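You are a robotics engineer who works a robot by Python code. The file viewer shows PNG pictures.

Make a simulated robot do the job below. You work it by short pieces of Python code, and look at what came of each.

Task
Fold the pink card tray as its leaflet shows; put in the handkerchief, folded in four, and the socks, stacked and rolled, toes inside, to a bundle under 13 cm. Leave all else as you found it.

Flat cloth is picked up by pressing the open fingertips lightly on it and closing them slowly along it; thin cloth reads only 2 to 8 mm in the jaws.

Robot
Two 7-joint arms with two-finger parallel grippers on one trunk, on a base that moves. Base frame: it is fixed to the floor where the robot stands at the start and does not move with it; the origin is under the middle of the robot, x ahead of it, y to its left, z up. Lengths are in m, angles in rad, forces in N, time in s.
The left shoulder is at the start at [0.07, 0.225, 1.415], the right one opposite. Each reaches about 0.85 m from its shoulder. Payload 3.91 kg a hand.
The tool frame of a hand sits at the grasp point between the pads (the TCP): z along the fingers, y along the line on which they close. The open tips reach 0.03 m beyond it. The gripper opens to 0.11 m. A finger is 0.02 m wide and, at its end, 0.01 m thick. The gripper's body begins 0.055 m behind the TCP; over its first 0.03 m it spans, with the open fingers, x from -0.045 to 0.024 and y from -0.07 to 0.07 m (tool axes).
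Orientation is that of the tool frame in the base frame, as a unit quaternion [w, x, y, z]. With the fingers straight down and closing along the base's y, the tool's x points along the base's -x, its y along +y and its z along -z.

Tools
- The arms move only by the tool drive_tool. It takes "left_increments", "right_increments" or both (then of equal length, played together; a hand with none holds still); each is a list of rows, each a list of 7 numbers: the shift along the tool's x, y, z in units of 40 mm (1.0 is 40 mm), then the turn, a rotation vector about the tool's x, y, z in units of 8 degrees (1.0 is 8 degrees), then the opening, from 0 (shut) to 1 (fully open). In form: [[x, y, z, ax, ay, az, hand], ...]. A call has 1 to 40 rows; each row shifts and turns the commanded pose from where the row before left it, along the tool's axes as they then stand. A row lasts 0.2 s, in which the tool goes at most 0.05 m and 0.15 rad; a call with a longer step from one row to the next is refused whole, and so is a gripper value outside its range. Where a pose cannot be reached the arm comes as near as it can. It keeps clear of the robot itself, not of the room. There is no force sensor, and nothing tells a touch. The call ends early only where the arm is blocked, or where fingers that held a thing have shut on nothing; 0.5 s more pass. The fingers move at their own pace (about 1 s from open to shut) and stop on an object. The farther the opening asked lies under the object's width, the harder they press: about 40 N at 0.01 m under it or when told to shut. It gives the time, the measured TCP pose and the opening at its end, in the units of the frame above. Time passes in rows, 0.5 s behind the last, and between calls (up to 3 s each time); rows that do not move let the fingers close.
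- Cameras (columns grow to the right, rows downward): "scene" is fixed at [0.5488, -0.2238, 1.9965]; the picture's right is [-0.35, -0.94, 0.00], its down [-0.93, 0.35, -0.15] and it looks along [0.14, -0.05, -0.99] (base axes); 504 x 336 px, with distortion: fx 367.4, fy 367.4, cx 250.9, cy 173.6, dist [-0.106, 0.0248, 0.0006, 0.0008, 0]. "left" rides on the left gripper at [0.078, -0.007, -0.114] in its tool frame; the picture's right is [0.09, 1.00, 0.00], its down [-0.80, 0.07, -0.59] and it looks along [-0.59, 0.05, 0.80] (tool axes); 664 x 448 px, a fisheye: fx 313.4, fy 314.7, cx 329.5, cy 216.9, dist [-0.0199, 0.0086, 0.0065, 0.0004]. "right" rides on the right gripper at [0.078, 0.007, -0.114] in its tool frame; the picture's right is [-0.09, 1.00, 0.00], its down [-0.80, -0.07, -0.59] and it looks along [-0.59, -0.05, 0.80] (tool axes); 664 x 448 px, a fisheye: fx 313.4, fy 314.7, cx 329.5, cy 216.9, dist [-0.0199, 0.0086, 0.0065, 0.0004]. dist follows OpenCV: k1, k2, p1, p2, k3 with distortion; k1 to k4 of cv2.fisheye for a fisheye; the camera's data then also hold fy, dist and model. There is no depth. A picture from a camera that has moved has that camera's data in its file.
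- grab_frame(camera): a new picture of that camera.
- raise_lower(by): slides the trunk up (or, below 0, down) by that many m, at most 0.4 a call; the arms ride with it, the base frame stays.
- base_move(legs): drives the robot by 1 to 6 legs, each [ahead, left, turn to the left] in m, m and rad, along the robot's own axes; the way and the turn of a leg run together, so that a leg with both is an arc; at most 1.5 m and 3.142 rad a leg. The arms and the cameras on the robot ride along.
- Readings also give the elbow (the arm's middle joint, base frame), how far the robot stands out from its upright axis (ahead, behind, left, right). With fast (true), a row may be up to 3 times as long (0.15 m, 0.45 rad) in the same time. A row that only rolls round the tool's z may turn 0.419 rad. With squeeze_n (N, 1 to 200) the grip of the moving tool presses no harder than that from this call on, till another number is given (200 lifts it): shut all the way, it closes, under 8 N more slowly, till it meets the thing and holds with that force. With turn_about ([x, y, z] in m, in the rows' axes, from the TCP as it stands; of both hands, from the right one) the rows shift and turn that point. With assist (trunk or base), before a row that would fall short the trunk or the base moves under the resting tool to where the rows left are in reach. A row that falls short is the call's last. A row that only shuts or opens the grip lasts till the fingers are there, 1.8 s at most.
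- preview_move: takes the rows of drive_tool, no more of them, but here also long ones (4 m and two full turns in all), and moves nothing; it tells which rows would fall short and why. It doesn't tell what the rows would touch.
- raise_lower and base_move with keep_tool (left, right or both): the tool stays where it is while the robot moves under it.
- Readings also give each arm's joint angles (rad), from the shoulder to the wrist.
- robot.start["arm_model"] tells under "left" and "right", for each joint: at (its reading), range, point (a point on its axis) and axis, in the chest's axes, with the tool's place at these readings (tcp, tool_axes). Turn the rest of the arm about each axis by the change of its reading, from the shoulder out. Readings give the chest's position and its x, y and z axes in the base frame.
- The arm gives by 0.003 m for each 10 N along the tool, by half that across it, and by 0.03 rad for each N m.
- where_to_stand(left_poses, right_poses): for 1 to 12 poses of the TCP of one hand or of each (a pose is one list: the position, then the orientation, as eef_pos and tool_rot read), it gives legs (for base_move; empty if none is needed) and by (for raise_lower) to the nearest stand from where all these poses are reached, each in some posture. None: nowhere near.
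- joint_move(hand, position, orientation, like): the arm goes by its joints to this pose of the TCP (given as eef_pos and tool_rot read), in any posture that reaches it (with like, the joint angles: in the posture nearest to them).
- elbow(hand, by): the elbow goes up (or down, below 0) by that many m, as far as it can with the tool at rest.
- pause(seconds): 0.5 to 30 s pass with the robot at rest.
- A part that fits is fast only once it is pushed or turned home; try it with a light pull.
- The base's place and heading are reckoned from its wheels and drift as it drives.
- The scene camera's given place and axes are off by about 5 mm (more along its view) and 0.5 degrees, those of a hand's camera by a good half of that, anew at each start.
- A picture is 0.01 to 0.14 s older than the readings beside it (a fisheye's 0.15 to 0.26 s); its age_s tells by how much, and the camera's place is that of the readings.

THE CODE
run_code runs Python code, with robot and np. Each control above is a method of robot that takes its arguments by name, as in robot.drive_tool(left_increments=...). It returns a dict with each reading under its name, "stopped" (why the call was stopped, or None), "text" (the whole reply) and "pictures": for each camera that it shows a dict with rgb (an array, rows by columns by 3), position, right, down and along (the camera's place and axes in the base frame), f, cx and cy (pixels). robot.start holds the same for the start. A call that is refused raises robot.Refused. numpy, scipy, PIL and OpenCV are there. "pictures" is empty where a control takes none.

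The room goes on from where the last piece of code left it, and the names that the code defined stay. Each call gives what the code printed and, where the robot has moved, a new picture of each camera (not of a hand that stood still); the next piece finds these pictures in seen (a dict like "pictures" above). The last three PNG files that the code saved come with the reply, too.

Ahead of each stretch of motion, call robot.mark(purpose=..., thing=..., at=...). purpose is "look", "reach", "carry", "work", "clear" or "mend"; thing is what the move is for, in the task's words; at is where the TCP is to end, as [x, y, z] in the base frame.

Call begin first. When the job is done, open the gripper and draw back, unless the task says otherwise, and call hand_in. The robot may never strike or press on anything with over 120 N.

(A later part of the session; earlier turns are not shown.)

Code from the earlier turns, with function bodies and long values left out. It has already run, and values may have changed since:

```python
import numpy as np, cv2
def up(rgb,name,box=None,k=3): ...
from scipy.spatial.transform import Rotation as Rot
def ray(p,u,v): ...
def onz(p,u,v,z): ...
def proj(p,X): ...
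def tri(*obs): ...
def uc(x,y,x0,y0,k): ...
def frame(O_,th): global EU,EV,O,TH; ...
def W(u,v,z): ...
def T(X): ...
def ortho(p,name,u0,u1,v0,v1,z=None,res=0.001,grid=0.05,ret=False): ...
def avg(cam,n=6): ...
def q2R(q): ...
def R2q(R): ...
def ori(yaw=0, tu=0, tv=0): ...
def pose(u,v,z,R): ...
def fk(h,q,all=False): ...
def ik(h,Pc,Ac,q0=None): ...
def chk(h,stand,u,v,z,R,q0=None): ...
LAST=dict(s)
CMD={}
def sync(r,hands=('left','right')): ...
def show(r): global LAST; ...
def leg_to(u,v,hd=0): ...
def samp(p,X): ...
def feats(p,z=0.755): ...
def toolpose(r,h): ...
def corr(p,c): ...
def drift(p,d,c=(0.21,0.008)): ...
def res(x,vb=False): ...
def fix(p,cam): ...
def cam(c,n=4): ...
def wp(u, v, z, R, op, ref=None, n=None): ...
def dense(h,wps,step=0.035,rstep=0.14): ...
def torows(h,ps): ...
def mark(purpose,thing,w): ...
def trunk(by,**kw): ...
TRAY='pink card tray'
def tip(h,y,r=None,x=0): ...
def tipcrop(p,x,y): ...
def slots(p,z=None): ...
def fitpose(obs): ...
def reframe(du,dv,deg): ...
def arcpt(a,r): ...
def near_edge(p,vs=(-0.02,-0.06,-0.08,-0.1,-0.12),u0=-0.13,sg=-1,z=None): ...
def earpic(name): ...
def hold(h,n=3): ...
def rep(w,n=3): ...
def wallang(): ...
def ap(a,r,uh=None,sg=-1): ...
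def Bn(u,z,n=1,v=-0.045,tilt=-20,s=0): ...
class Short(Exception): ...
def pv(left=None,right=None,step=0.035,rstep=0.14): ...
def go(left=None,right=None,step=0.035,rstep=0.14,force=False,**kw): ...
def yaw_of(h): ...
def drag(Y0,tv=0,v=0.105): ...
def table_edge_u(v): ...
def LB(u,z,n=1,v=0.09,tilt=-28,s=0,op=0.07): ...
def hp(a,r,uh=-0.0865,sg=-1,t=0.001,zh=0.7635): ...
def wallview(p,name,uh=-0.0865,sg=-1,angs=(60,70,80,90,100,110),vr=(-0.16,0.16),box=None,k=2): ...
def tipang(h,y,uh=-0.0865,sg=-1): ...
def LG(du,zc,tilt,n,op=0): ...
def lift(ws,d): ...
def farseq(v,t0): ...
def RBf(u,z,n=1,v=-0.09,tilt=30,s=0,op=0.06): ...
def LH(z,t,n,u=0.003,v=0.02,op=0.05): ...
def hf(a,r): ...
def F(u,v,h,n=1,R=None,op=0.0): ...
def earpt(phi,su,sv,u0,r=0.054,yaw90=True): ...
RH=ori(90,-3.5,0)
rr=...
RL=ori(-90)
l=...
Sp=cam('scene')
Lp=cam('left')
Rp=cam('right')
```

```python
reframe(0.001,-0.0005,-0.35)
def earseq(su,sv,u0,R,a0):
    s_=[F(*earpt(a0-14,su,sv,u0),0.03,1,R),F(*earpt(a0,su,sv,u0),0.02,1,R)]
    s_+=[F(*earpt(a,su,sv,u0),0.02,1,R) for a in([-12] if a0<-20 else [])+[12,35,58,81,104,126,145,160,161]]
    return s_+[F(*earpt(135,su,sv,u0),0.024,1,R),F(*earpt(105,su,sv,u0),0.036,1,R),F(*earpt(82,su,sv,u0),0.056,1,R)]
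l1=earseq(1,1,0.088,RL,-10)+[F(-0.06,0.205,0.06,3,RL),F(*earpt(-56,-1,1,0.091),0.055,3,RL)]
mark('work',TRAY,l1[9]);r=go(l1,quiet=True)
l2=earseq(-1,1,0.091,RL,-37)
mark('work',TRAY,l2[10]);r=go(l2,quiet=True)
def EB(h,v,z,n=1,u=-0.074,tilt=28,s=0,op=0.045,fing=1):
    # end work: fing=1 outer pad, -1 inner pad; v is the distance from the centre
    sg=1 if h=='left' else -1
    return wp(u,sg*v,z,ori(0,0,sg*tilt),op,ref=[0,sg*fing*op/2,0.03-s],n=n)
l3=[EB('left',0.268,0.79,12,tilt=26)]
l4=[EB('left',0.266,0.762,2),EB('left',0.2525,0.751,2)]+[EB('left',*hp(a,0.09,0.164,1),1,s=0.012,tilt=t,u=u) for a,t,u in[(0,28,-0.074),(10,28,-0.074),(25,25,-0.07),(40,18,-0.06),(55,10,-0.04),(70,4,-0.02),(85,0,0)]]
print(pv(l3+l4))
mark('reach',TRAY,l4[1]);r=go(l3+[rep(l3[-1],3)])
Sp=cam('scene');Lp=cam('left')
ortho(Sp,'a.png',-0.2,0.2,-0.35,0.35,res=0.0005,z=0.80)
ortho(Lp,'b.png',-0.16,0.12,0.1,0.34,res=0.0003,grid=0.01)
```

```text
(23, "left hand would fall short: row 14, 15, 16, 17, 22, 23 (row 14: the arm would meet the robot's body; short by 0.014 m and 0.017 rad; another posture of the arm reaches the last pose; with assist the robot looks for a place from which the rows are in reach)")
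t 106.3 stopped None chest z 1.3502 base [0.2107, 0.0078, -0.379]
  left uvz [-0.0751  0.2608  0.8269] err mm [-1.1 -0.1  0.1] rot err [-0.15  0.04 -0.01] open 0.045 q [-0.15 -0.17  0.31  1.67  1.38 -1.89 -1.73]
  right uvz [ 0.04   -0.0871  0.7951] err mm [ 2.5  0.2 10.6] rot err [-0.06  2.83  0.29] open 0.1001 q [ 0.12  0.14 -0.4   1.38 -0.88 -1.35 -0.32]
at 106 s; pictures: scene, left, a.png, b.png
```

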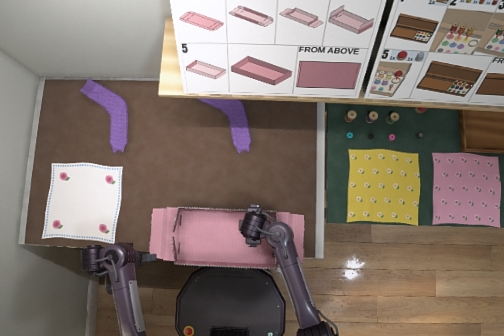

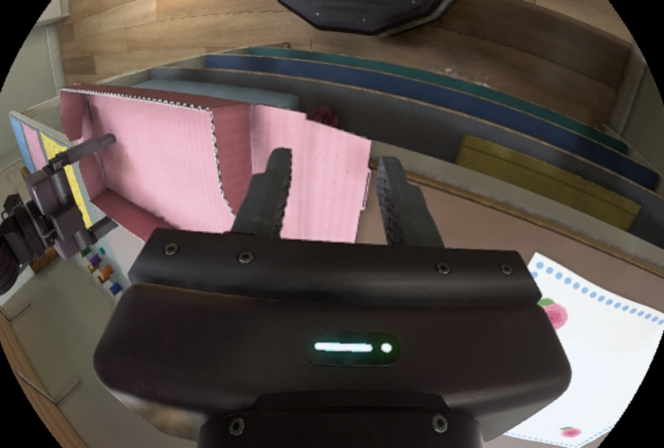

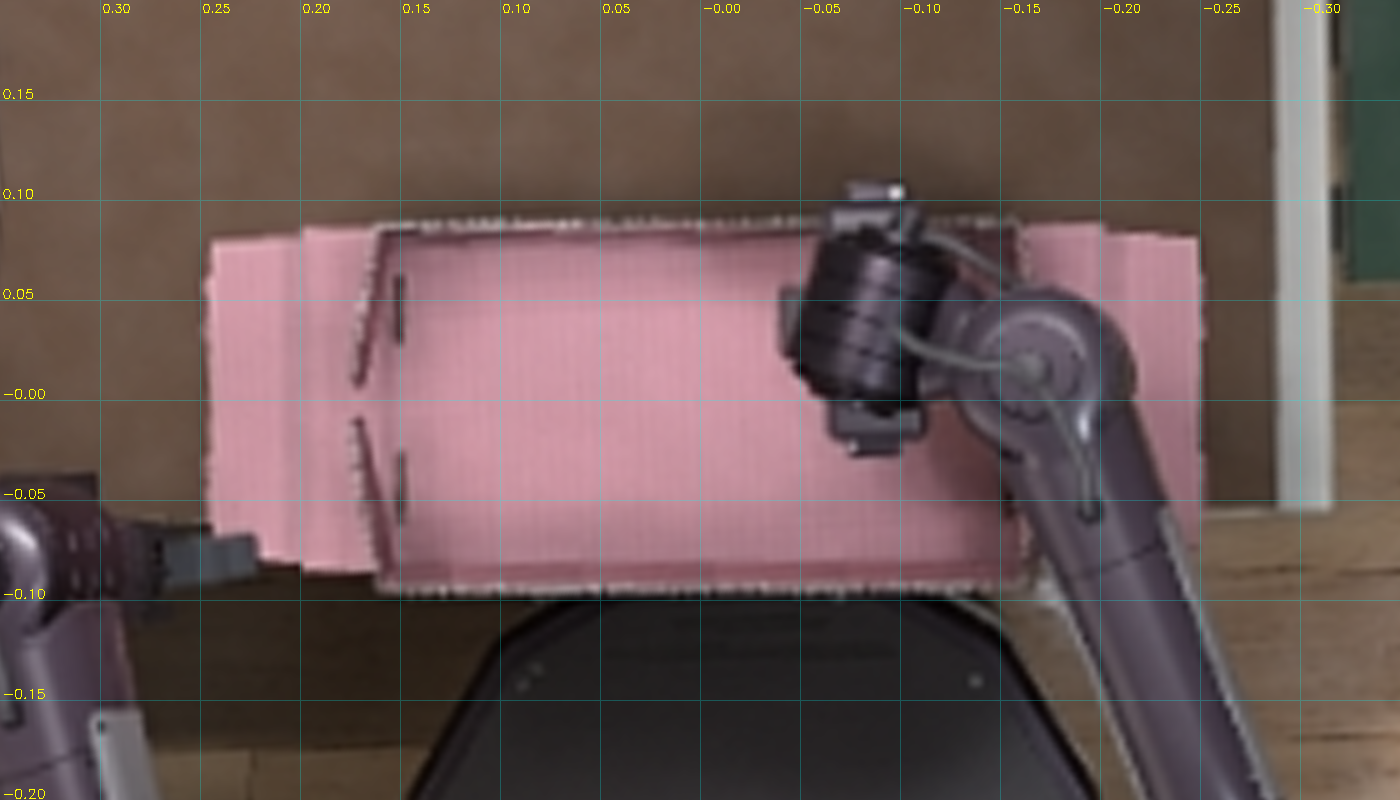

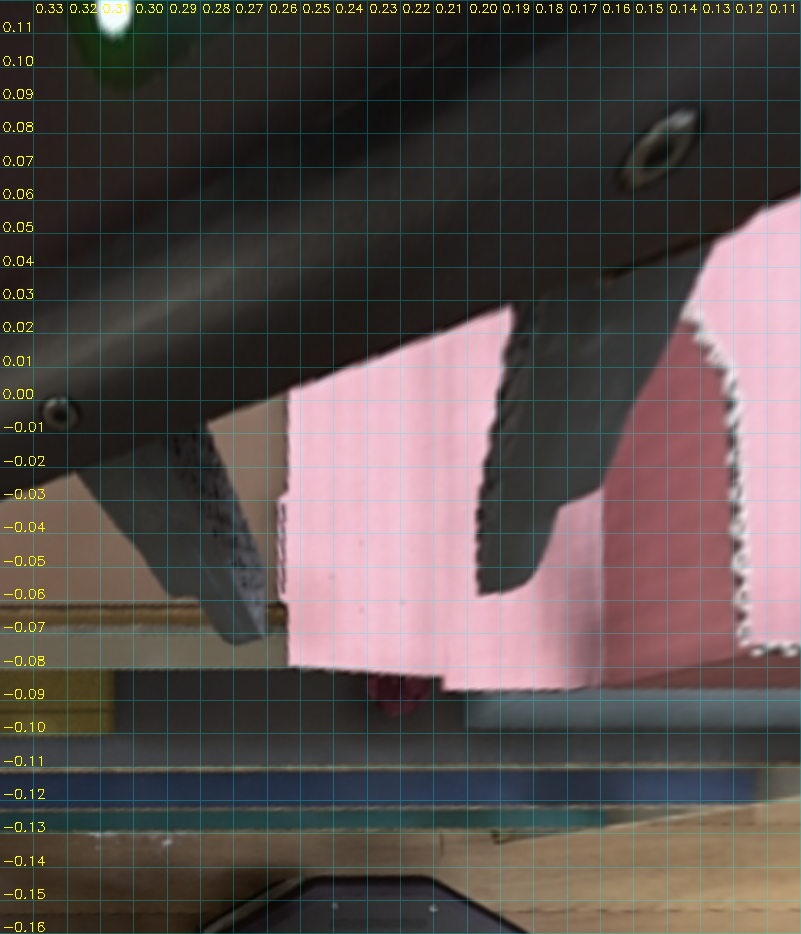

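```python
def ph1(h,t0,u0=-0.076):
    a=[EB(h,0.268,0.778,1,u=u0,tilt=(t0+26)/2 if h=='left' else t0),EB(h,0.264,0.762,1,u=u0,tilt=t0),EB(h,0.256-0.014*np.sin(np.radians(t0))+0.0015,0.7495,2,u=u0,tilt=t0)]
    return a+[EB(h,*hp(a_,0.0895,0.164,1),1,s=0.014,tilt=t*t0,u=u) for a_,t,u in[(0,1,u0),(8,1,u0),(20,.9,-0.072),(34,.65,-0.064),(48,.4,-0.05),(62,.2,-0.035),(75,0,-0.02),(86,0,-0.01)]]
def ph2(h):
    return [EB(h,0.20,0.862,1,u=0,tilt=0),EB(h,0.25,0.85,1,u=0,tilt=0,fing=-1),EB(h,0.245,0.825,1,u=0,tilt=0,fing=-1),EB(h,0.174,0.84,3,u=0,tilt=0,fing=-1),EB(h,0.135,0.81,3,u=0,tilt=0,fing=-1),EB(h,0.138,0.772,2,u=0,tilt=0,fing=-1)]
for t0 in(24,21,18,15,12): print(t0,pv(ph1('left',t0)+ph2('left'))[1][:170])
```

```text
24 left hand would fall short: row 1, 2, 3, 4, 10, 11, 12, 13, 23, 24 (row 1: the arm would meet the robot's body; short by 0.011 m and 0.017 rad; another posture of the arm
21 left hand would fall short: row 1, 2, 3, 4, 10, 11, 12, 13, 23, 24 (row 1: the arm would meet the robot's body; short by 0.006 m and 0.017 rad; another posture of the arm
18 left hand would fall short: row 1, 2, 3, 4, 10, 11, 12, 13, 22, 24 (row 1: the arm would meet the robot's body; short by 0.011 m and 0.07 rad; another posture of the arm 
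15 left hand would fall short: row 1, 2, 3, 4, 10, 11, 12, 23 (row 1: the arm would meet the robot's body; short by 0.012 m and 0.087 rad; another posture of the arm reaches
12 left hand would fall short: row 1, 2, 3, 4, 10, 11, 12, 24 (row 1: the arm would meet the robot's body; short by 0.012 m and 0.105 rad; another posture of the arm reaches
at 106 s; pictures: scene
```

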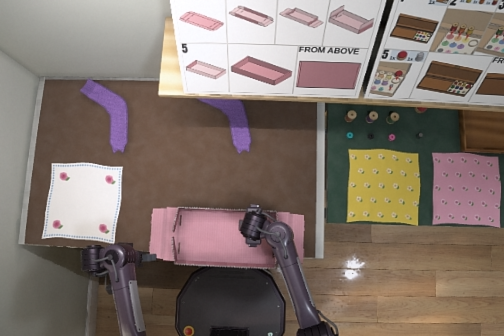

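```python
def EB(h,v,z,n=1,u=-0.074,tilt=28,s=0,op=0.045,fing=1,tu=0):
    sg=1 if h=='left' else -1
    return wp(u,sg*v,z,Rot.from_rotvec(-EU*np.radians(sg*tilt))*ori(0,tu,0),op,ref=[0,sg*fing*op/2,0.03-s],n=n)
def ph1(h,t0,u0=-0.076,tu=0):
    a=[EB(h,0.264,0.762,1,u=u0,tilt=t0,tu=tu),EB(h,0.256-0.014*np.sin(np.radians(t0))+0.0015,0.7495,2,u=u0+0.012*np.sin(np.radians(-tu)),tilt=t0,tu=tu)]
    return a+[EB(h,*hp(a_,0.0895,0.164,1),1,s=0.014,tilt=t*t0,u=u,tu=tu) for a_,t,u in[(0,1,u0),(8,1,u0),(20,.9,-0.072),(34,.65,-0.064),(48,.4,-0.05),(62,.2,-0.035),(75,0,-0.02),(86,0,-0.01)]]
for uu in(-0.074,-0.03):
 for tum in(0,-10,-18):
  for tu in(0,-6):
    pre=[EB('left',0.275,0.79,5,u=uu,tilt=0,tu=tum),EB('left',0.27,0.78,4,u=-0.077,tilt=22,tu=tu)]
    print(uu,tum,tu,pv(pre+ph1('left',22,-0.077,tu)+ph2('left'))[1][:150])
```

```text
-0.074 0 0 left hand would fall short: row 2, 3, 4, 5, 9, 10, 11, 12, 13, 14, 19, 20, 21, 31, 32 (row 2: the arm would meet the robot's body; short by 0.002 m an
-0.074 0 -6 left hand would fall short: row 2, 3, 4, 5, 6, 7, 8, 9, 10, 11, 12, 13, 18, 19, 20, 21, 31 (row 2: the arm would meet the robot's body; short by 0.002
-0.074 -10 0 left hand would fall short: row 1, 2, 3, 4, 5, 8, 9, 10, 11, 12, 14, 18, 19, 20, 32 (row 1: the arm would meet the robot's body; short by 0.002 m and 
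-0.074 -10 -6 left hand would fall short: row 1, 2, 3, 4, 5, 8, 9, 10, 11, 12, 14, 19, 20, 21, 31, 32 (row 1: the arm would meet the robot's body; short by 0.002 m 
-0.074 -18 0 left hand would fall short: row 1, 2, 3, 4, 5, 8, 9, 10, 11, 12, 14, 15, 19, 20, 32 (row 1: the arm would meet the robot's body; short by 0.003 m and 
-0.074 -18 -6 left hand would fall short: row 1, 2, 3, 4, 5, 8, 9, 10, 11, 12, 13, 14, 15, 19, 20, 21, 31, 32 (row 1: the arm would meet the robot's body; short by 
-0.03 0 0 left hand would fall short: row 2, 3, 4, 5, 9, 10, 11, 12, 14, 19, 20, 21, 30, 31, 32 (row 2: the arm would meet the robot's body; short by 0.006 m an
-0.03 0 -6 left hand would fall short: row 2, 3, 4, 5, 6, 7, 8, 9, 10, 11, 12, 13, 18, 19, 20, 21, 32 (row 2: the arm would meet the robot's body; short by 0.006
-0.03 -10 0 left hand would fall short: row 1, 2, 3, 4, 5, 7, 8, 9, 10, 11, 12, 13, 14, 18, 19, 20, 32 (row 1: the arm would meet the robot's body; short by 0.007
-0.03 -10 -6 left hand would fall short: row 1, 2, 3, 4, 5, 7, 8, 9, 10, 11, 12, 14, 19, 20, 21, 31, 32 (row 1: the arm would meet the robot's body; short by 0.007
-0.03 -18 0 left hand would fall short: row 1, 2, 3, 4, 5, 7, 8, 9, 10, 11, 12, 14, 15, 18, 19, 20, 32 (row 1: the arm would meet the robot's body; short by 0.007
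-0.03 -18 -6 left hand would fall short: row 1, 2, 3, 4, 5, 7, 8, 9, 10, 11, 12, 14, 18, 19, 20, 21, 31, 32 (row 1: the arm would meet the robot's body; short by 0
at 106 s; pictures: scene
```

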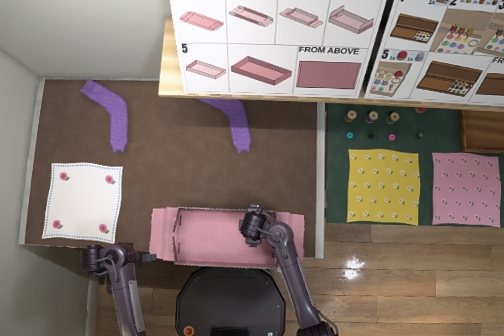

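```python
def chest():
    return np.array(LAST['chest position']),np.array(LAST['chest axes']).T
def iksol(h,w,q0):
    C,Rc_=chest();Rc_=Rot.from_rotvec([0,0,LAST['robot x, y, heading'][2]]).as_matrix()
    q,e,a=ik(h,Rc_.T@(w['p']-C),Rc_.T@w['R'].as_matrix(),q0);return q,e,a,T(Rc_@fk(h,q,True)[2][3]+C)
tgt=EB('left',0.27,0.822,u=-0.076,tilt=24)
for q0 in([0,0.5,-0.9,1.8,-0.9,-1.2,1.0],[-0.2,0.4,-0.4,1.9,-0.9,-1.2,1.0],[0.2,0.7,-1.3,1.8,-0.3,-1.1,0.9]):
    print(iksol('left',tgt,q0))
up_=[EB('left',0.268,0.822,2,tilt=26)]
print(pv(up_))
```

```text
(array([-0.1886,  1.034 , -0.3472,  1.851 , -1.1016, -0.2438,  1.7185]), np.float64(2.453827179425513e-06), np.float64(7.536914152927242e-06), array([-0.323 ,  0.4824,  1.1902]))
(array([-0.2297,  0.967 , -0.2565,  1.8406, -1.1657, -0.2867,  1.6845]), np.float64(1.6572367746532136e-06), np.float64(1.4682185277410057e-05), array([-0.3324,  0.4721,  1.1758]))
(array([ 0.04  ,  1.2025, -0.7063,  1.8772, -0.9184, -0.138 ,  1.8201]), np.float64(6.127906750999615e-06), np.float64(1.2428594589532685e-05), array([-0.2919,  0.5036,  1.2308]))
(2, 'every row is in reach')
at 106 s; pictures: scene
```

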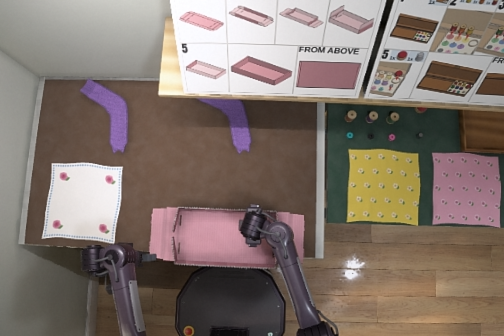

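```python
mark('mend',TRAY,tgt)
r=go(up_,quiet=True)
def jmove(h,w,like):
    r=robot.joint_move(hand=h,position=[float(a) for a in w['p']],orientation=R2q(w['R']),like=[float(a) for a in like])
    CMD[h]=[w['p'].copy(),w['R'],CMD[h][2]];show(r);return r
r=jmove('left',tgt,[-0.25,0.85,-0.22,1.84,-1.22,-0.42,1.62])
pre=[EB('left',0.268,0.79,1,u=-0.076,tilt=24)]
print(pv(pre+ph1('left',24)+ph2('left')))
```

```text
t 111.3 stopped None chest z 1.3498 base [0.2107, 0.0078, -0.379]
  left uvz [-0.076   0.2618  0.8581] err mm [ 0.   0.1 -0.5] rot err [-0.29  0.24 -0.22] open 0.045 q [-0.28  0.9  -0.16  1.84 -1.23 -0.33  1.65]
  right uvz [ 0.0401 -0.087   0.7951] err mm [ 2.6  0.3 10.6] rot err [-0.13  2.74  0.29] open 0.1001 q [ 0.12  0.14 -0.4   1.38 -0.88 -1.35 -0.32]
(24, 'every row is in reach')
at 111 s; pictures: scene, left
```

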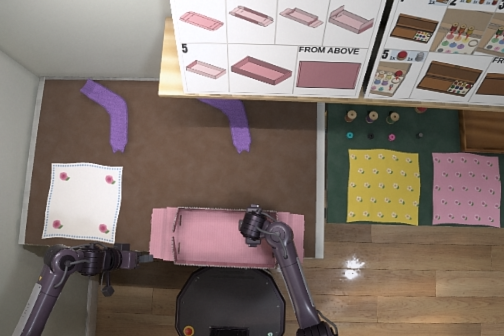

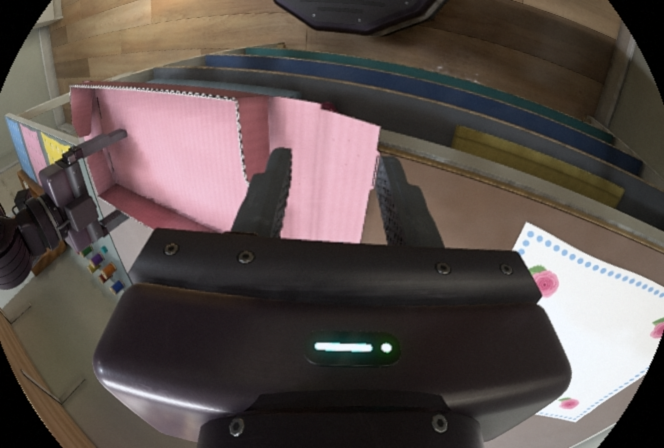

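```python
def ph1(h,t0,u0=-0.076):
    a=[EB(h,0.267,0.785,2,u=u0,tilt=t0),EB(h,0.263,0.762,1,u=u0,tilt=t0),EB(h,0.256-0.014*np.sin(np.radians(t0))+0.002,0.75,2,u=u0,tilt=t0)]
    return a,[EB(h,*hp(a_,0.0895,0.164,1),1,s=0.0135,tilt=t*t0,u=u0) for a_,t in[(0,1),(5,1),(13,1),(24,.85),(36,.65),(49,.42),(62,.2),(75,0),(86,0)]]
a,b=ph1('left',24)
mark('reach',TRAY,a[-1]);r=go(a+b[:3]+[rep(b[2],3)]);print(tip('left',1))
Lp=cam('left');up(Lp['rgb'],'a.png',(150,60,500,260),4)
```

```text
t 113.5 stopped None chest z 1.3498 base [0.2107, 0.0078, -0.379]
  left uvz [-0.0763  0.2388  0.8061] err mm [-0.3  1.2 -0.8] rot err [-0.01  0.07 -0.16] open 0.0452 q [-0.22  0.78 -0.28  1.7  -1.13 -0.41  1.52]
  right uvz [ 0.04   -0.0869  0.7951] err mm [ 2.5  0.4 10.6] rot err [-0.13  2.74  0.29] open 0.1001 q [ 0.12  0.14 -0.39  1.38 -0.88 -1.35 -0.32]
[-0.0763  0.2473  0.7695]
at 114 s; pictures: scene, left, a.png
```

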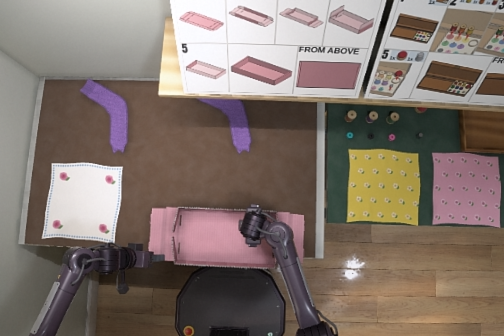

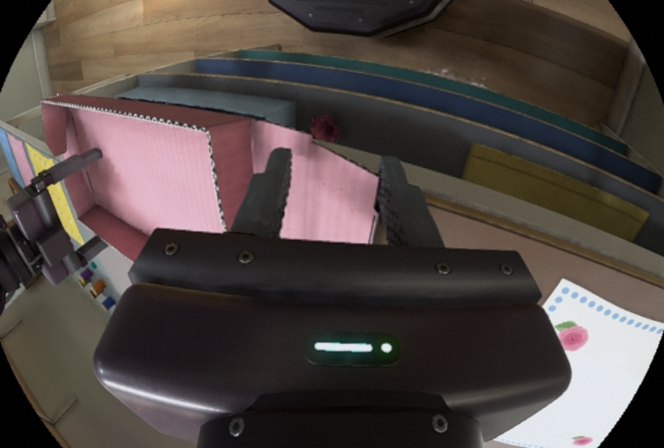

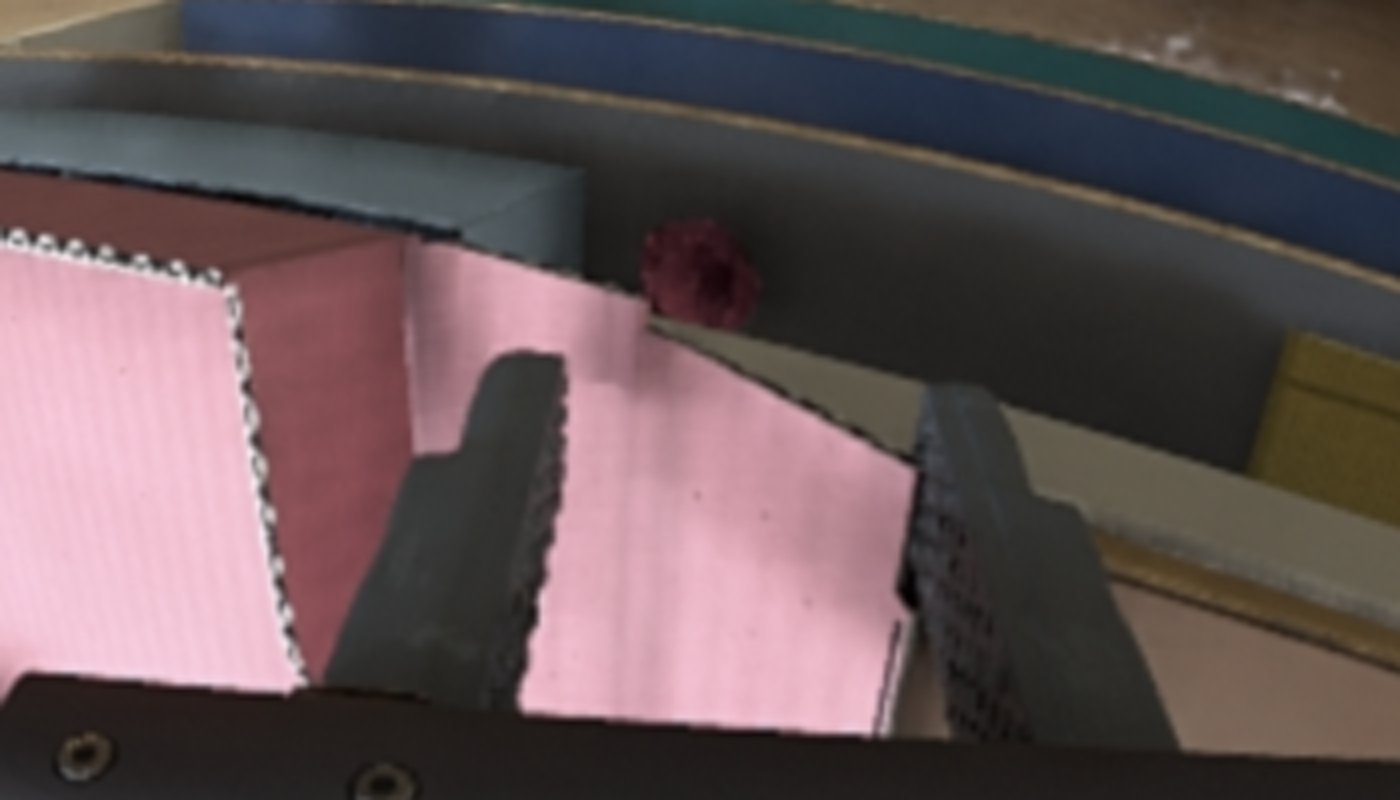

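```python
mark('work',TRAY,b[-1]);r=go(b[3:]+[rep(b[-1],3)]);print(tip('left',1))
Lp=cam('left');Sp=cam('scene');up(Lp['rgb'],'a.png',(150,0,500,260),4)
ortho(Sp,'b.png',-0.15,0.15,0.0,0.3,res=0.0003,z=0.80)
```

```text
t 115.5 stopped None chest z 1.3496 base [0.2107, 0.0078, -0.379]
  left uvz [-0.0764  0.1491  0.8686] err mm [-0.4  0.4 -0.6] rot err [-0.11 -0.02 -0.01] open 0.0452 q [ 0.48  0.74 -1.11  1.93 -1.46 -0.82  2.52]
  right uvz [ 0.04   -0.0869  0.7951] err mm [ 2.5  0.4 10.6] rot err [-0.    2.93  0.39] open 0.1001 q [ 0.12  0.13 -0.39  1.39 -0.89 -1.36 -0.32]
[-0.0763  0.1717  0.8386]
at 116 s; pictures: scene, left, a.png, b.png
```

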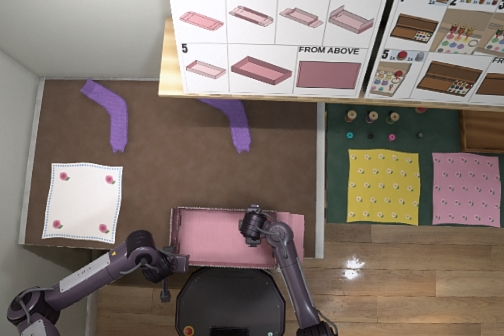

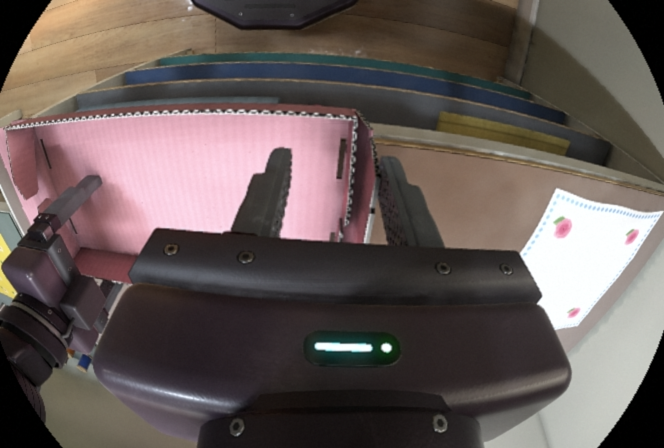

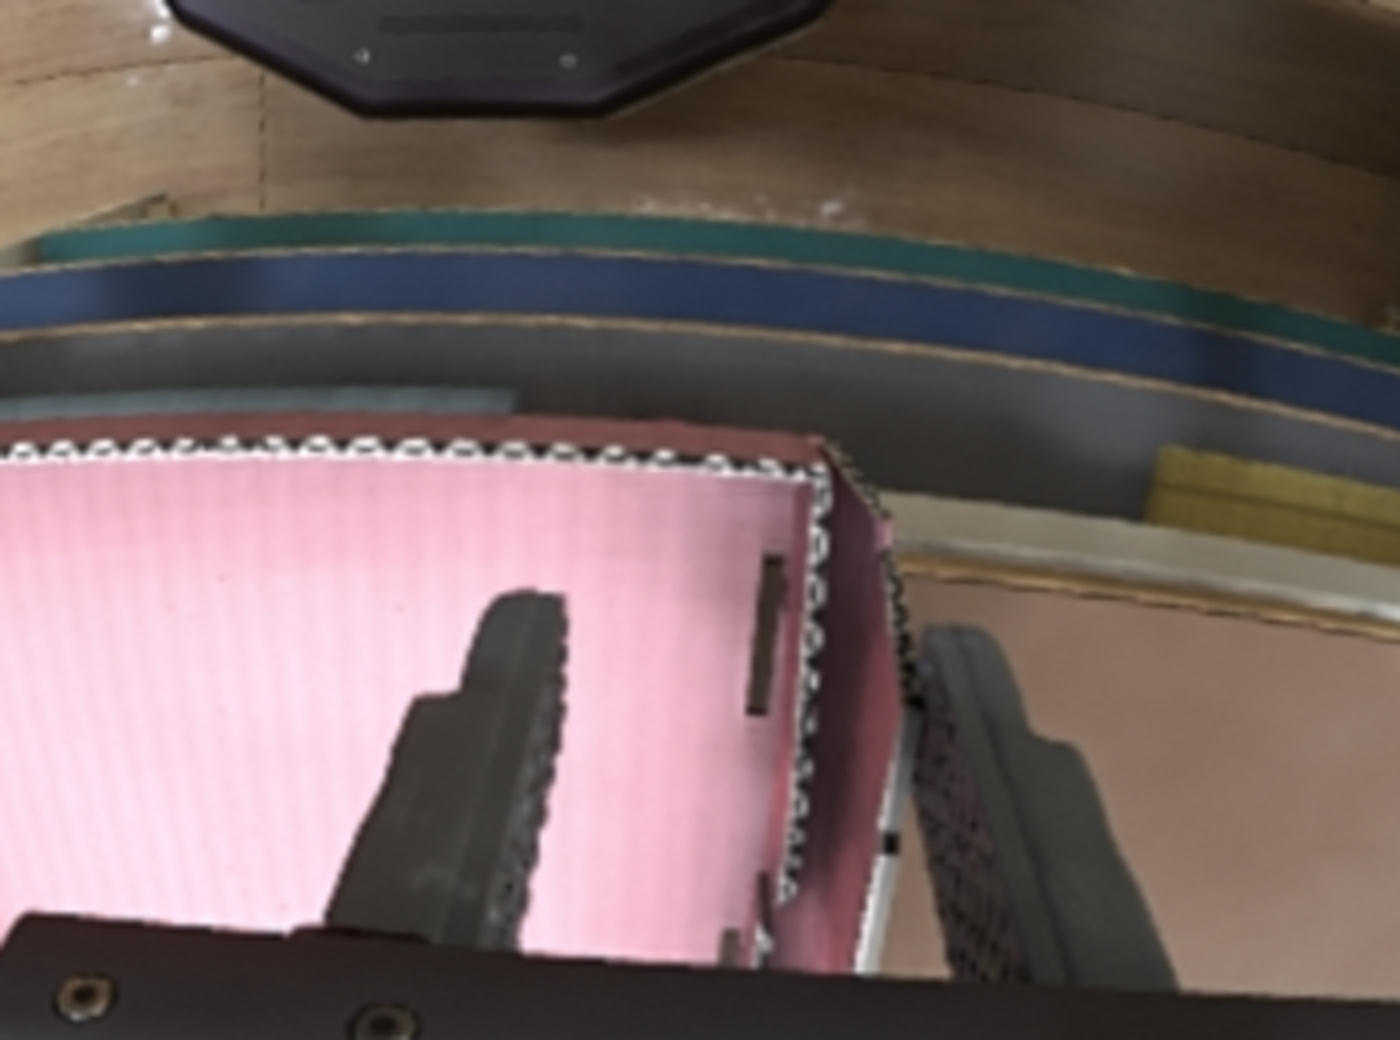

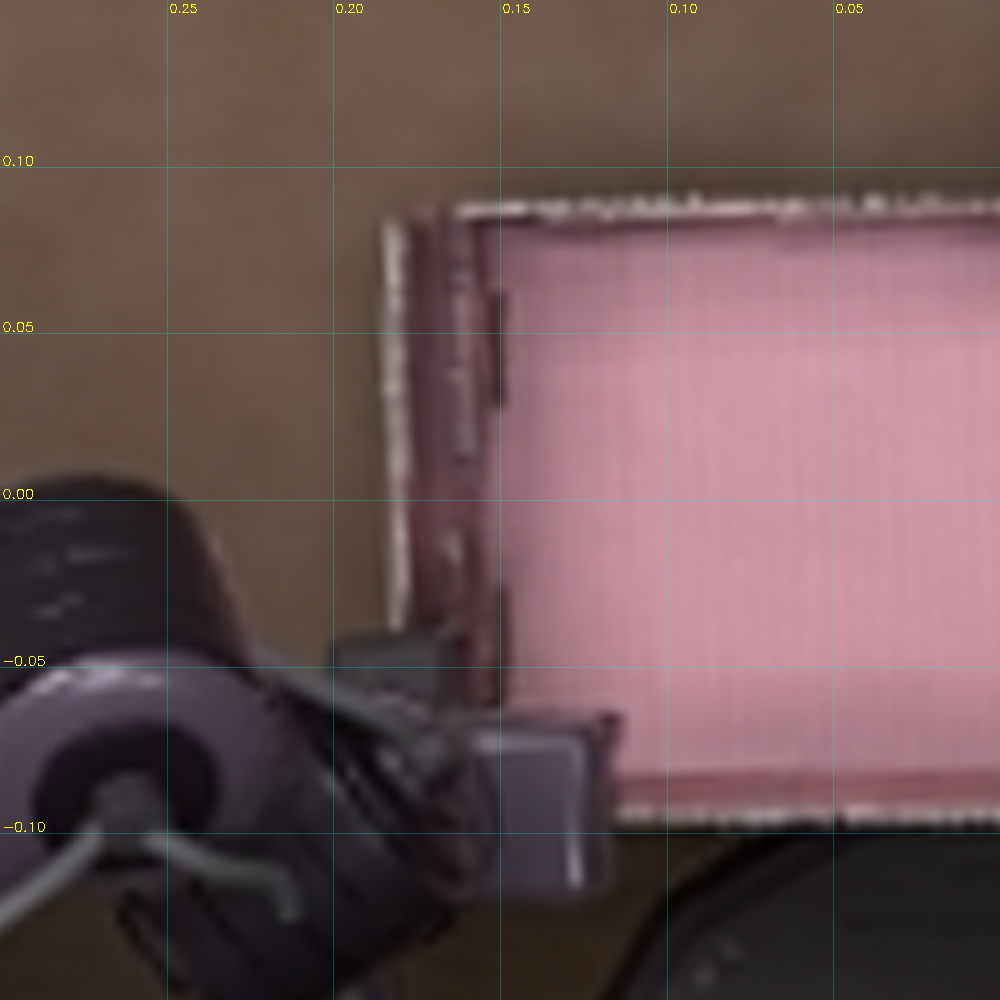

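```python
def EA(h,v,hz,n=1,op=0.040,u=0.0,tilt=0): return EB(h,v,0.7635+hz,n,u=u,tilt=tilt,op=op,fing=-1)
def sw(h): return [EB(h,0.205,0.840,1,u=-0.076,tilt=0),EB(h,0.24,0.850,1,u=-0.06,tilt=0,op=0.04),EA(h,0.255,0.085,2)]
def roll(h):
    o=[]
    for a in(46,58,70,82,90):
        v,z=hp(a,0.0905,0.164,1);o.append(EA(h,v+0.0105,z-0.7635-0.012))
    for b_ in(20,42,64,84):
        f=np.radians(b_);hv=0.164-0.007*np.sin(f*0.6);hz=0.044+0.007*np.cos(f*0.6)
        cv=hv-0.028*np.sin(f)+0.0065*np.cos(f);cz=hz+0.028*np.cos(f)+0.0065*np.sin(f)
        o.append(EA(h,cv+0.0045,cz-0.0055))
    return o
def tuck(h): return [EA(h,0.128,0.040),EA(h,0.128,0.028)]
for w in roll('left'): print(T(w['p']+w['R'].apply([0,-0.02,0.03])))
print(pv(sw('left')+roll('left')+tuck('left')+[EA('left',0.156,0.008,4,op=0.008)]))
mark('work',TRAY,sw('left')[-1]);r=go(sw('left')+[rep(sw('left')[-1],3)])
Lp=cam('left');Sp=cam('scene');up(Lp['rgb'],'a.png',(100,0,450,260),4)
ortho(Sp,'b.png',-0.15,0.15,0.0,0.3,res=0.0003,z=0.83)
```

```text
[-0.      0.2381  0.8159]
[-0.      0.2233  0.8277]
[-0.      0.2064  0.8362]
[0.     0.1881 0.841 ]
[0.     0.1755 0.842 ]
[-0.      0.1636  0.8374]
[-0.      0.1516  0.8335]
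[-0.      0.1418  0.8256]
[0.     0.1359 0.8159]
(19, 'every row is in reach')
t 117.0 stopped None chest z 1.3505 base [0.2107, 0.0078, -0.379]
  left uvz [-0.0004  0.2751  0.878 ] err mm [-0.4  0.1 -0.5] rot err [-0.22 -0.04 -0.01] open 0.0403 q [ 0.66  1.02 -1.16  1.79 -1.26 -0.5   2.15]
  right uvz [ 0.04   -0.0869  0.7951] err mm [ 2.5  0.4 10.6] rot err [-0.    2.93  0.39] open 0.1001 q [ 0.12  0.14 -0.4   1.38 -0.88 -1.35 -0.32]
at 117 s; pictures: scene, left, a.png, b.png
```

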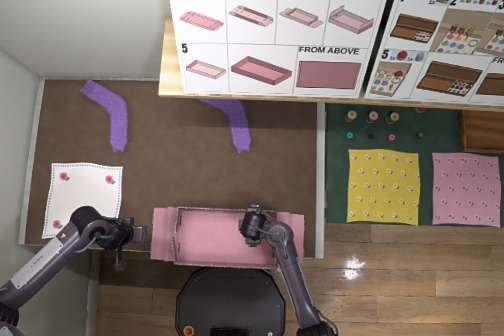

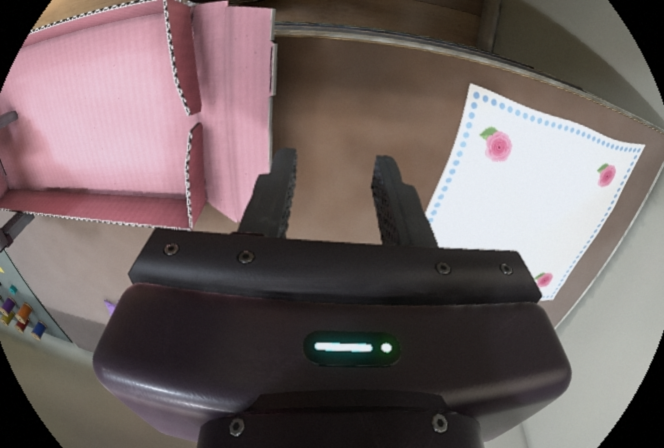

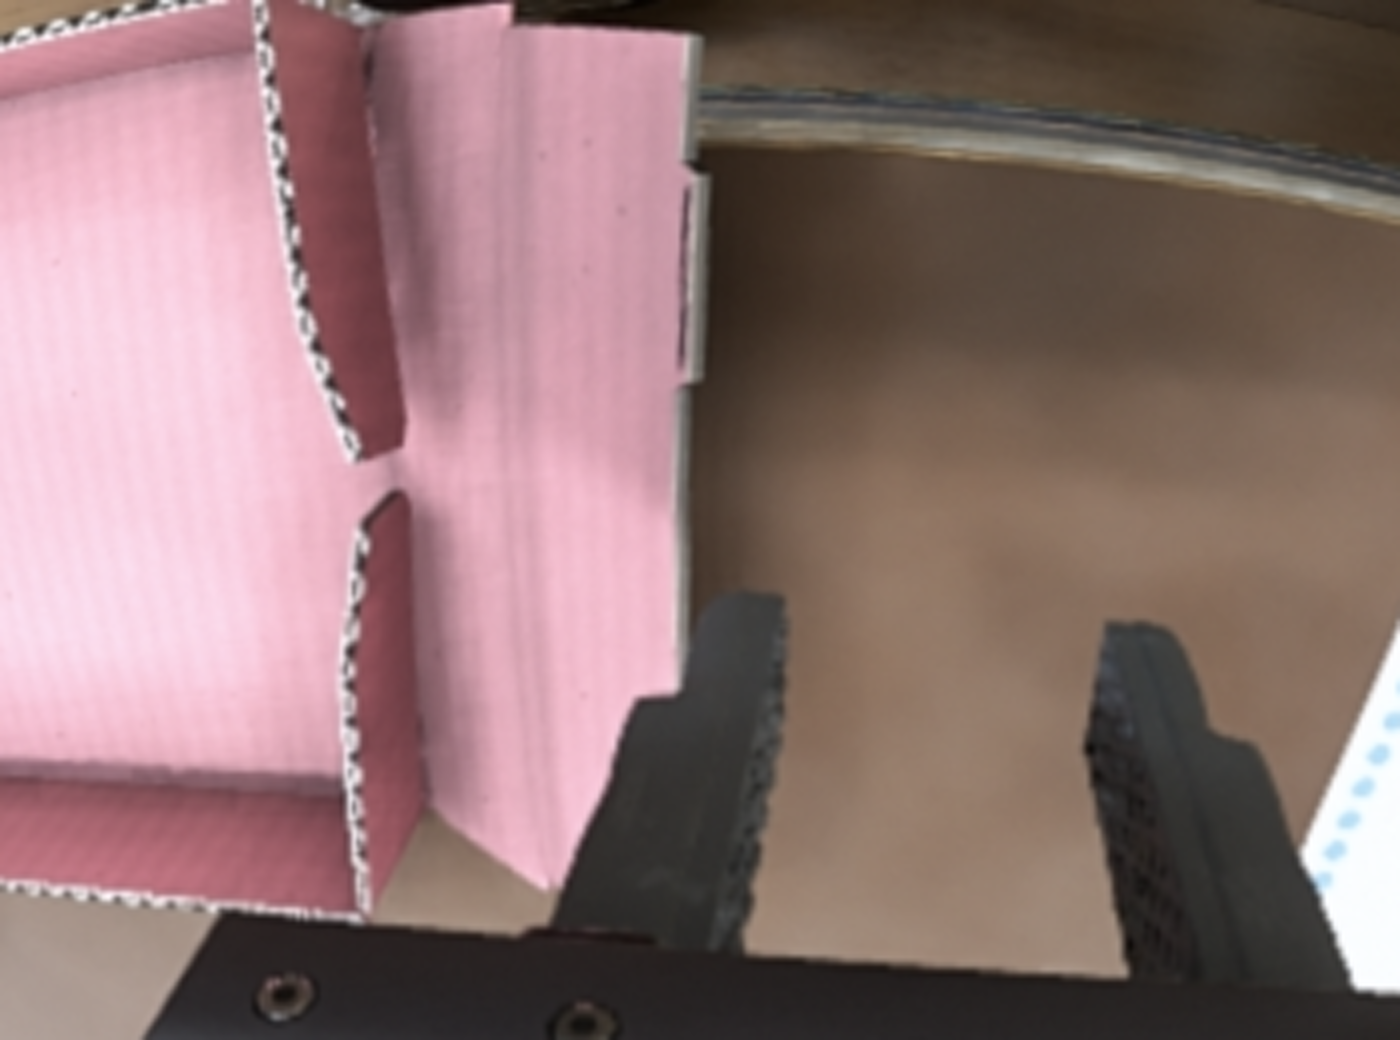

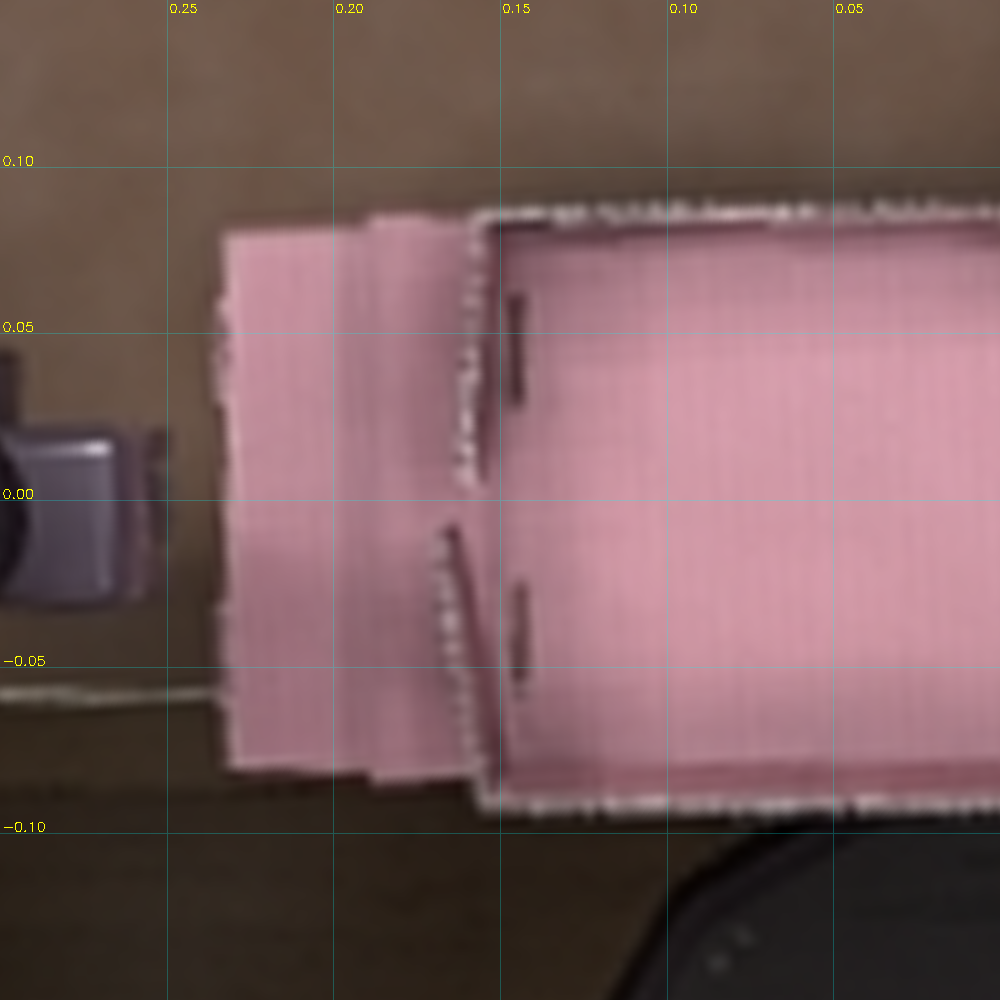

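```python
def roll(h):
    o=[EA(h,0.2535,0.041,2)]
    for a in(38,48,59,70,81,90):
        v,z=hp(a,0.090,0.164,1);o.append(EA(h,v+0.0105,z-0.7635-0.0145))
    for b_ in(18,36,54,72,88):
        f=np.radians(b_);hv=0.164-0.007*np.sin(f*0.6);hz=0.044+0.007*np.cos(f*0.6)
        cv=hv-0.028*np.sin(f)+0.0065*np.cos(f);cz=hz+0.028*np.cos(f)+0.0065*np.sin(f)
        o.append(EA(h,cv+0.0045,cz-0.0055))
    return o
l=roll('left');mark('work',TRAY,l[-1]);r=go(l+[rep(l[-1],3)]);print(tip('left',-1),tip('left',1))
Lp=cam('left');Sp=cam('scene');up(Lp['rgb'],'a.png',(180,0,530,260),4)
ortho(Sp,'b.png',-0.15,0.15,0.0,0.3,res=0.0003,z=0.806)
```

```text
t 120.3 stopped None chest z 1.3499 base [0.2107, 0.0078, -0.379]
  left uvz [0.0001 0.1562 0.8443] err mm [0.1 1.  0.6] rot err [ 0.02 -0.11  0.1 ] open 0.0398 q [ 0.74  0.69 -1.31  1.66 -1.28 -0.64  2.36]
  right uvz [ 0.0401 -0.0868  0.7951] err mm [ 2.6  0.4 10.6] rot err [-0.16  2.9   0.38] open 0.1001 q [ 0.12  0.13 -0.4   1.39 -0.88 -1.36 -0.32]
[0.0001 0.1363 0.8143] [0.0001 0.1761 0.8143]
at 120 s; pictures: scene, left, a.png, b.png
```

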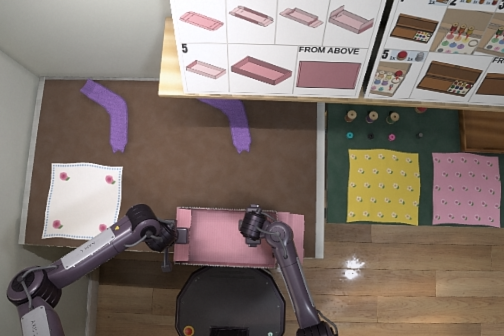

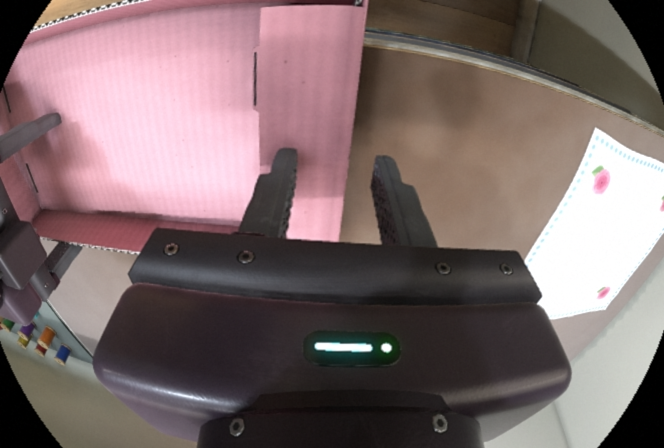

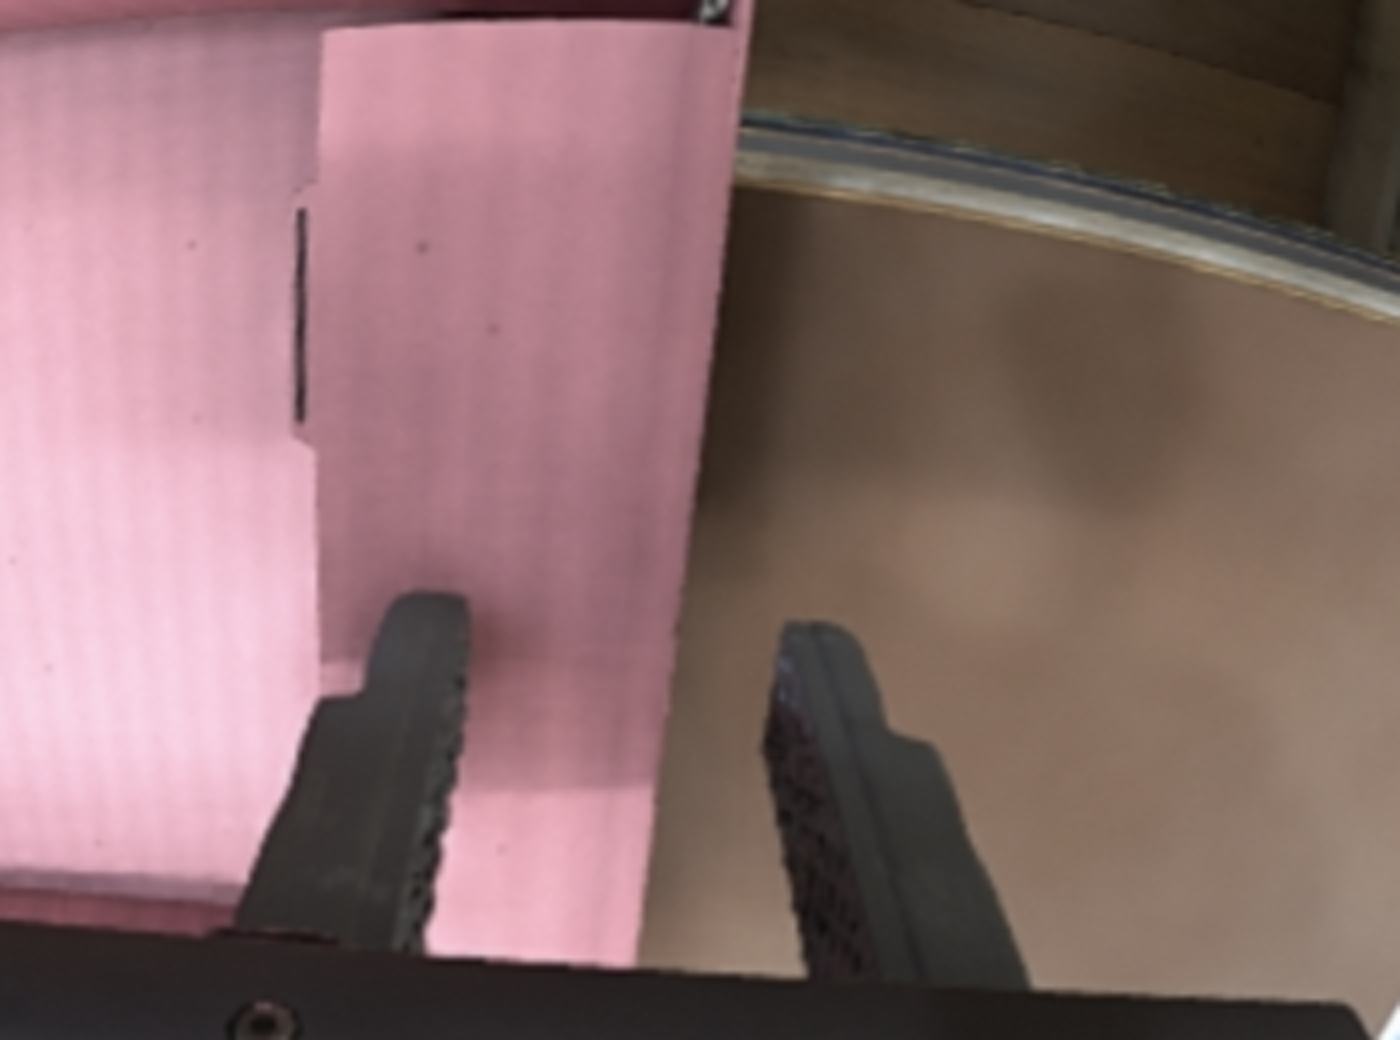

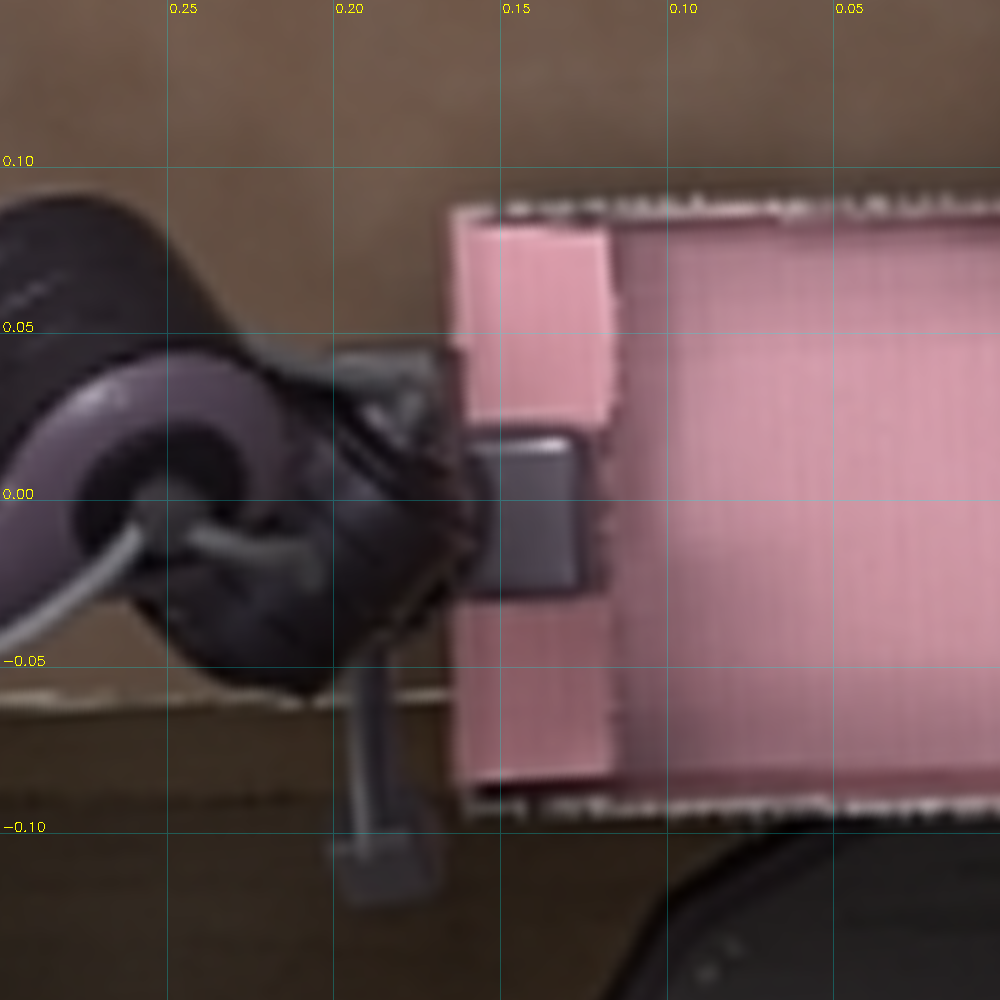

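```python
def EP(h,vA,hz,op_geo,op_cmd,n=1):
    w=EA(h,vA,hz,n,op=op_geo);w['g']=op_cmd/0.11;return w
def tuck(h): return [EP(h,0.1315,0.044,0.04,0.04),EP(h,0.129,0.036,0.04,0.04),EP(h,0.130,0.028,0.039,0.036),EP(h,0.133,0.023,0.035,0.0315),EP(h,0.137,0.019,0.0305,0.027),EP(h,0.141,0.016,0.026,0.0225),EP(h,0.145,0.014,0.0215,0.018),EP(h,0.148,0.013,0.018,0.018)]
l=tuck('left');mark('work',TRAY,l[-1]);r=go(l+[rep(l[-1],4)]);print(tip('left',-1),tip('left',1))
Lp=cam('left');Sp=cam('scene');up(Lp['rgb'],'a.png',(220,0,460,240),5)
ortho(Sp,'b.png',-0.15,0.15,0.0,0.3,res=0.0003,z=0.78)
```

```text
t 122.8 stopped None chest z 1.3499 base [0.2107, 0.0078, -0.379]
  left uvz [0.0008 0.1555 0.8126] err mm [ 0.8 -1.5  6.1] rot err [-0.43 -0.2   0.1 ] open 0.0198 q [ 0.7   0.66 -1.34  1.57 -1.16 -0.65  2.25]
  right uvz [ 0.04   -0.0869  0.7951] err mm [ 2.4  0.4 10.6] rot err [-0.07  2.83  0.39] open 0.1001 q [ 0.12  0.13 -0.4   1.38 -0.88 -1.35 -0.32]
[0.0009 0.1454 0.7827] [0.0009 0.1652 0.7825]
at 123 s; pictures: scene, left, a.png, b.png
```

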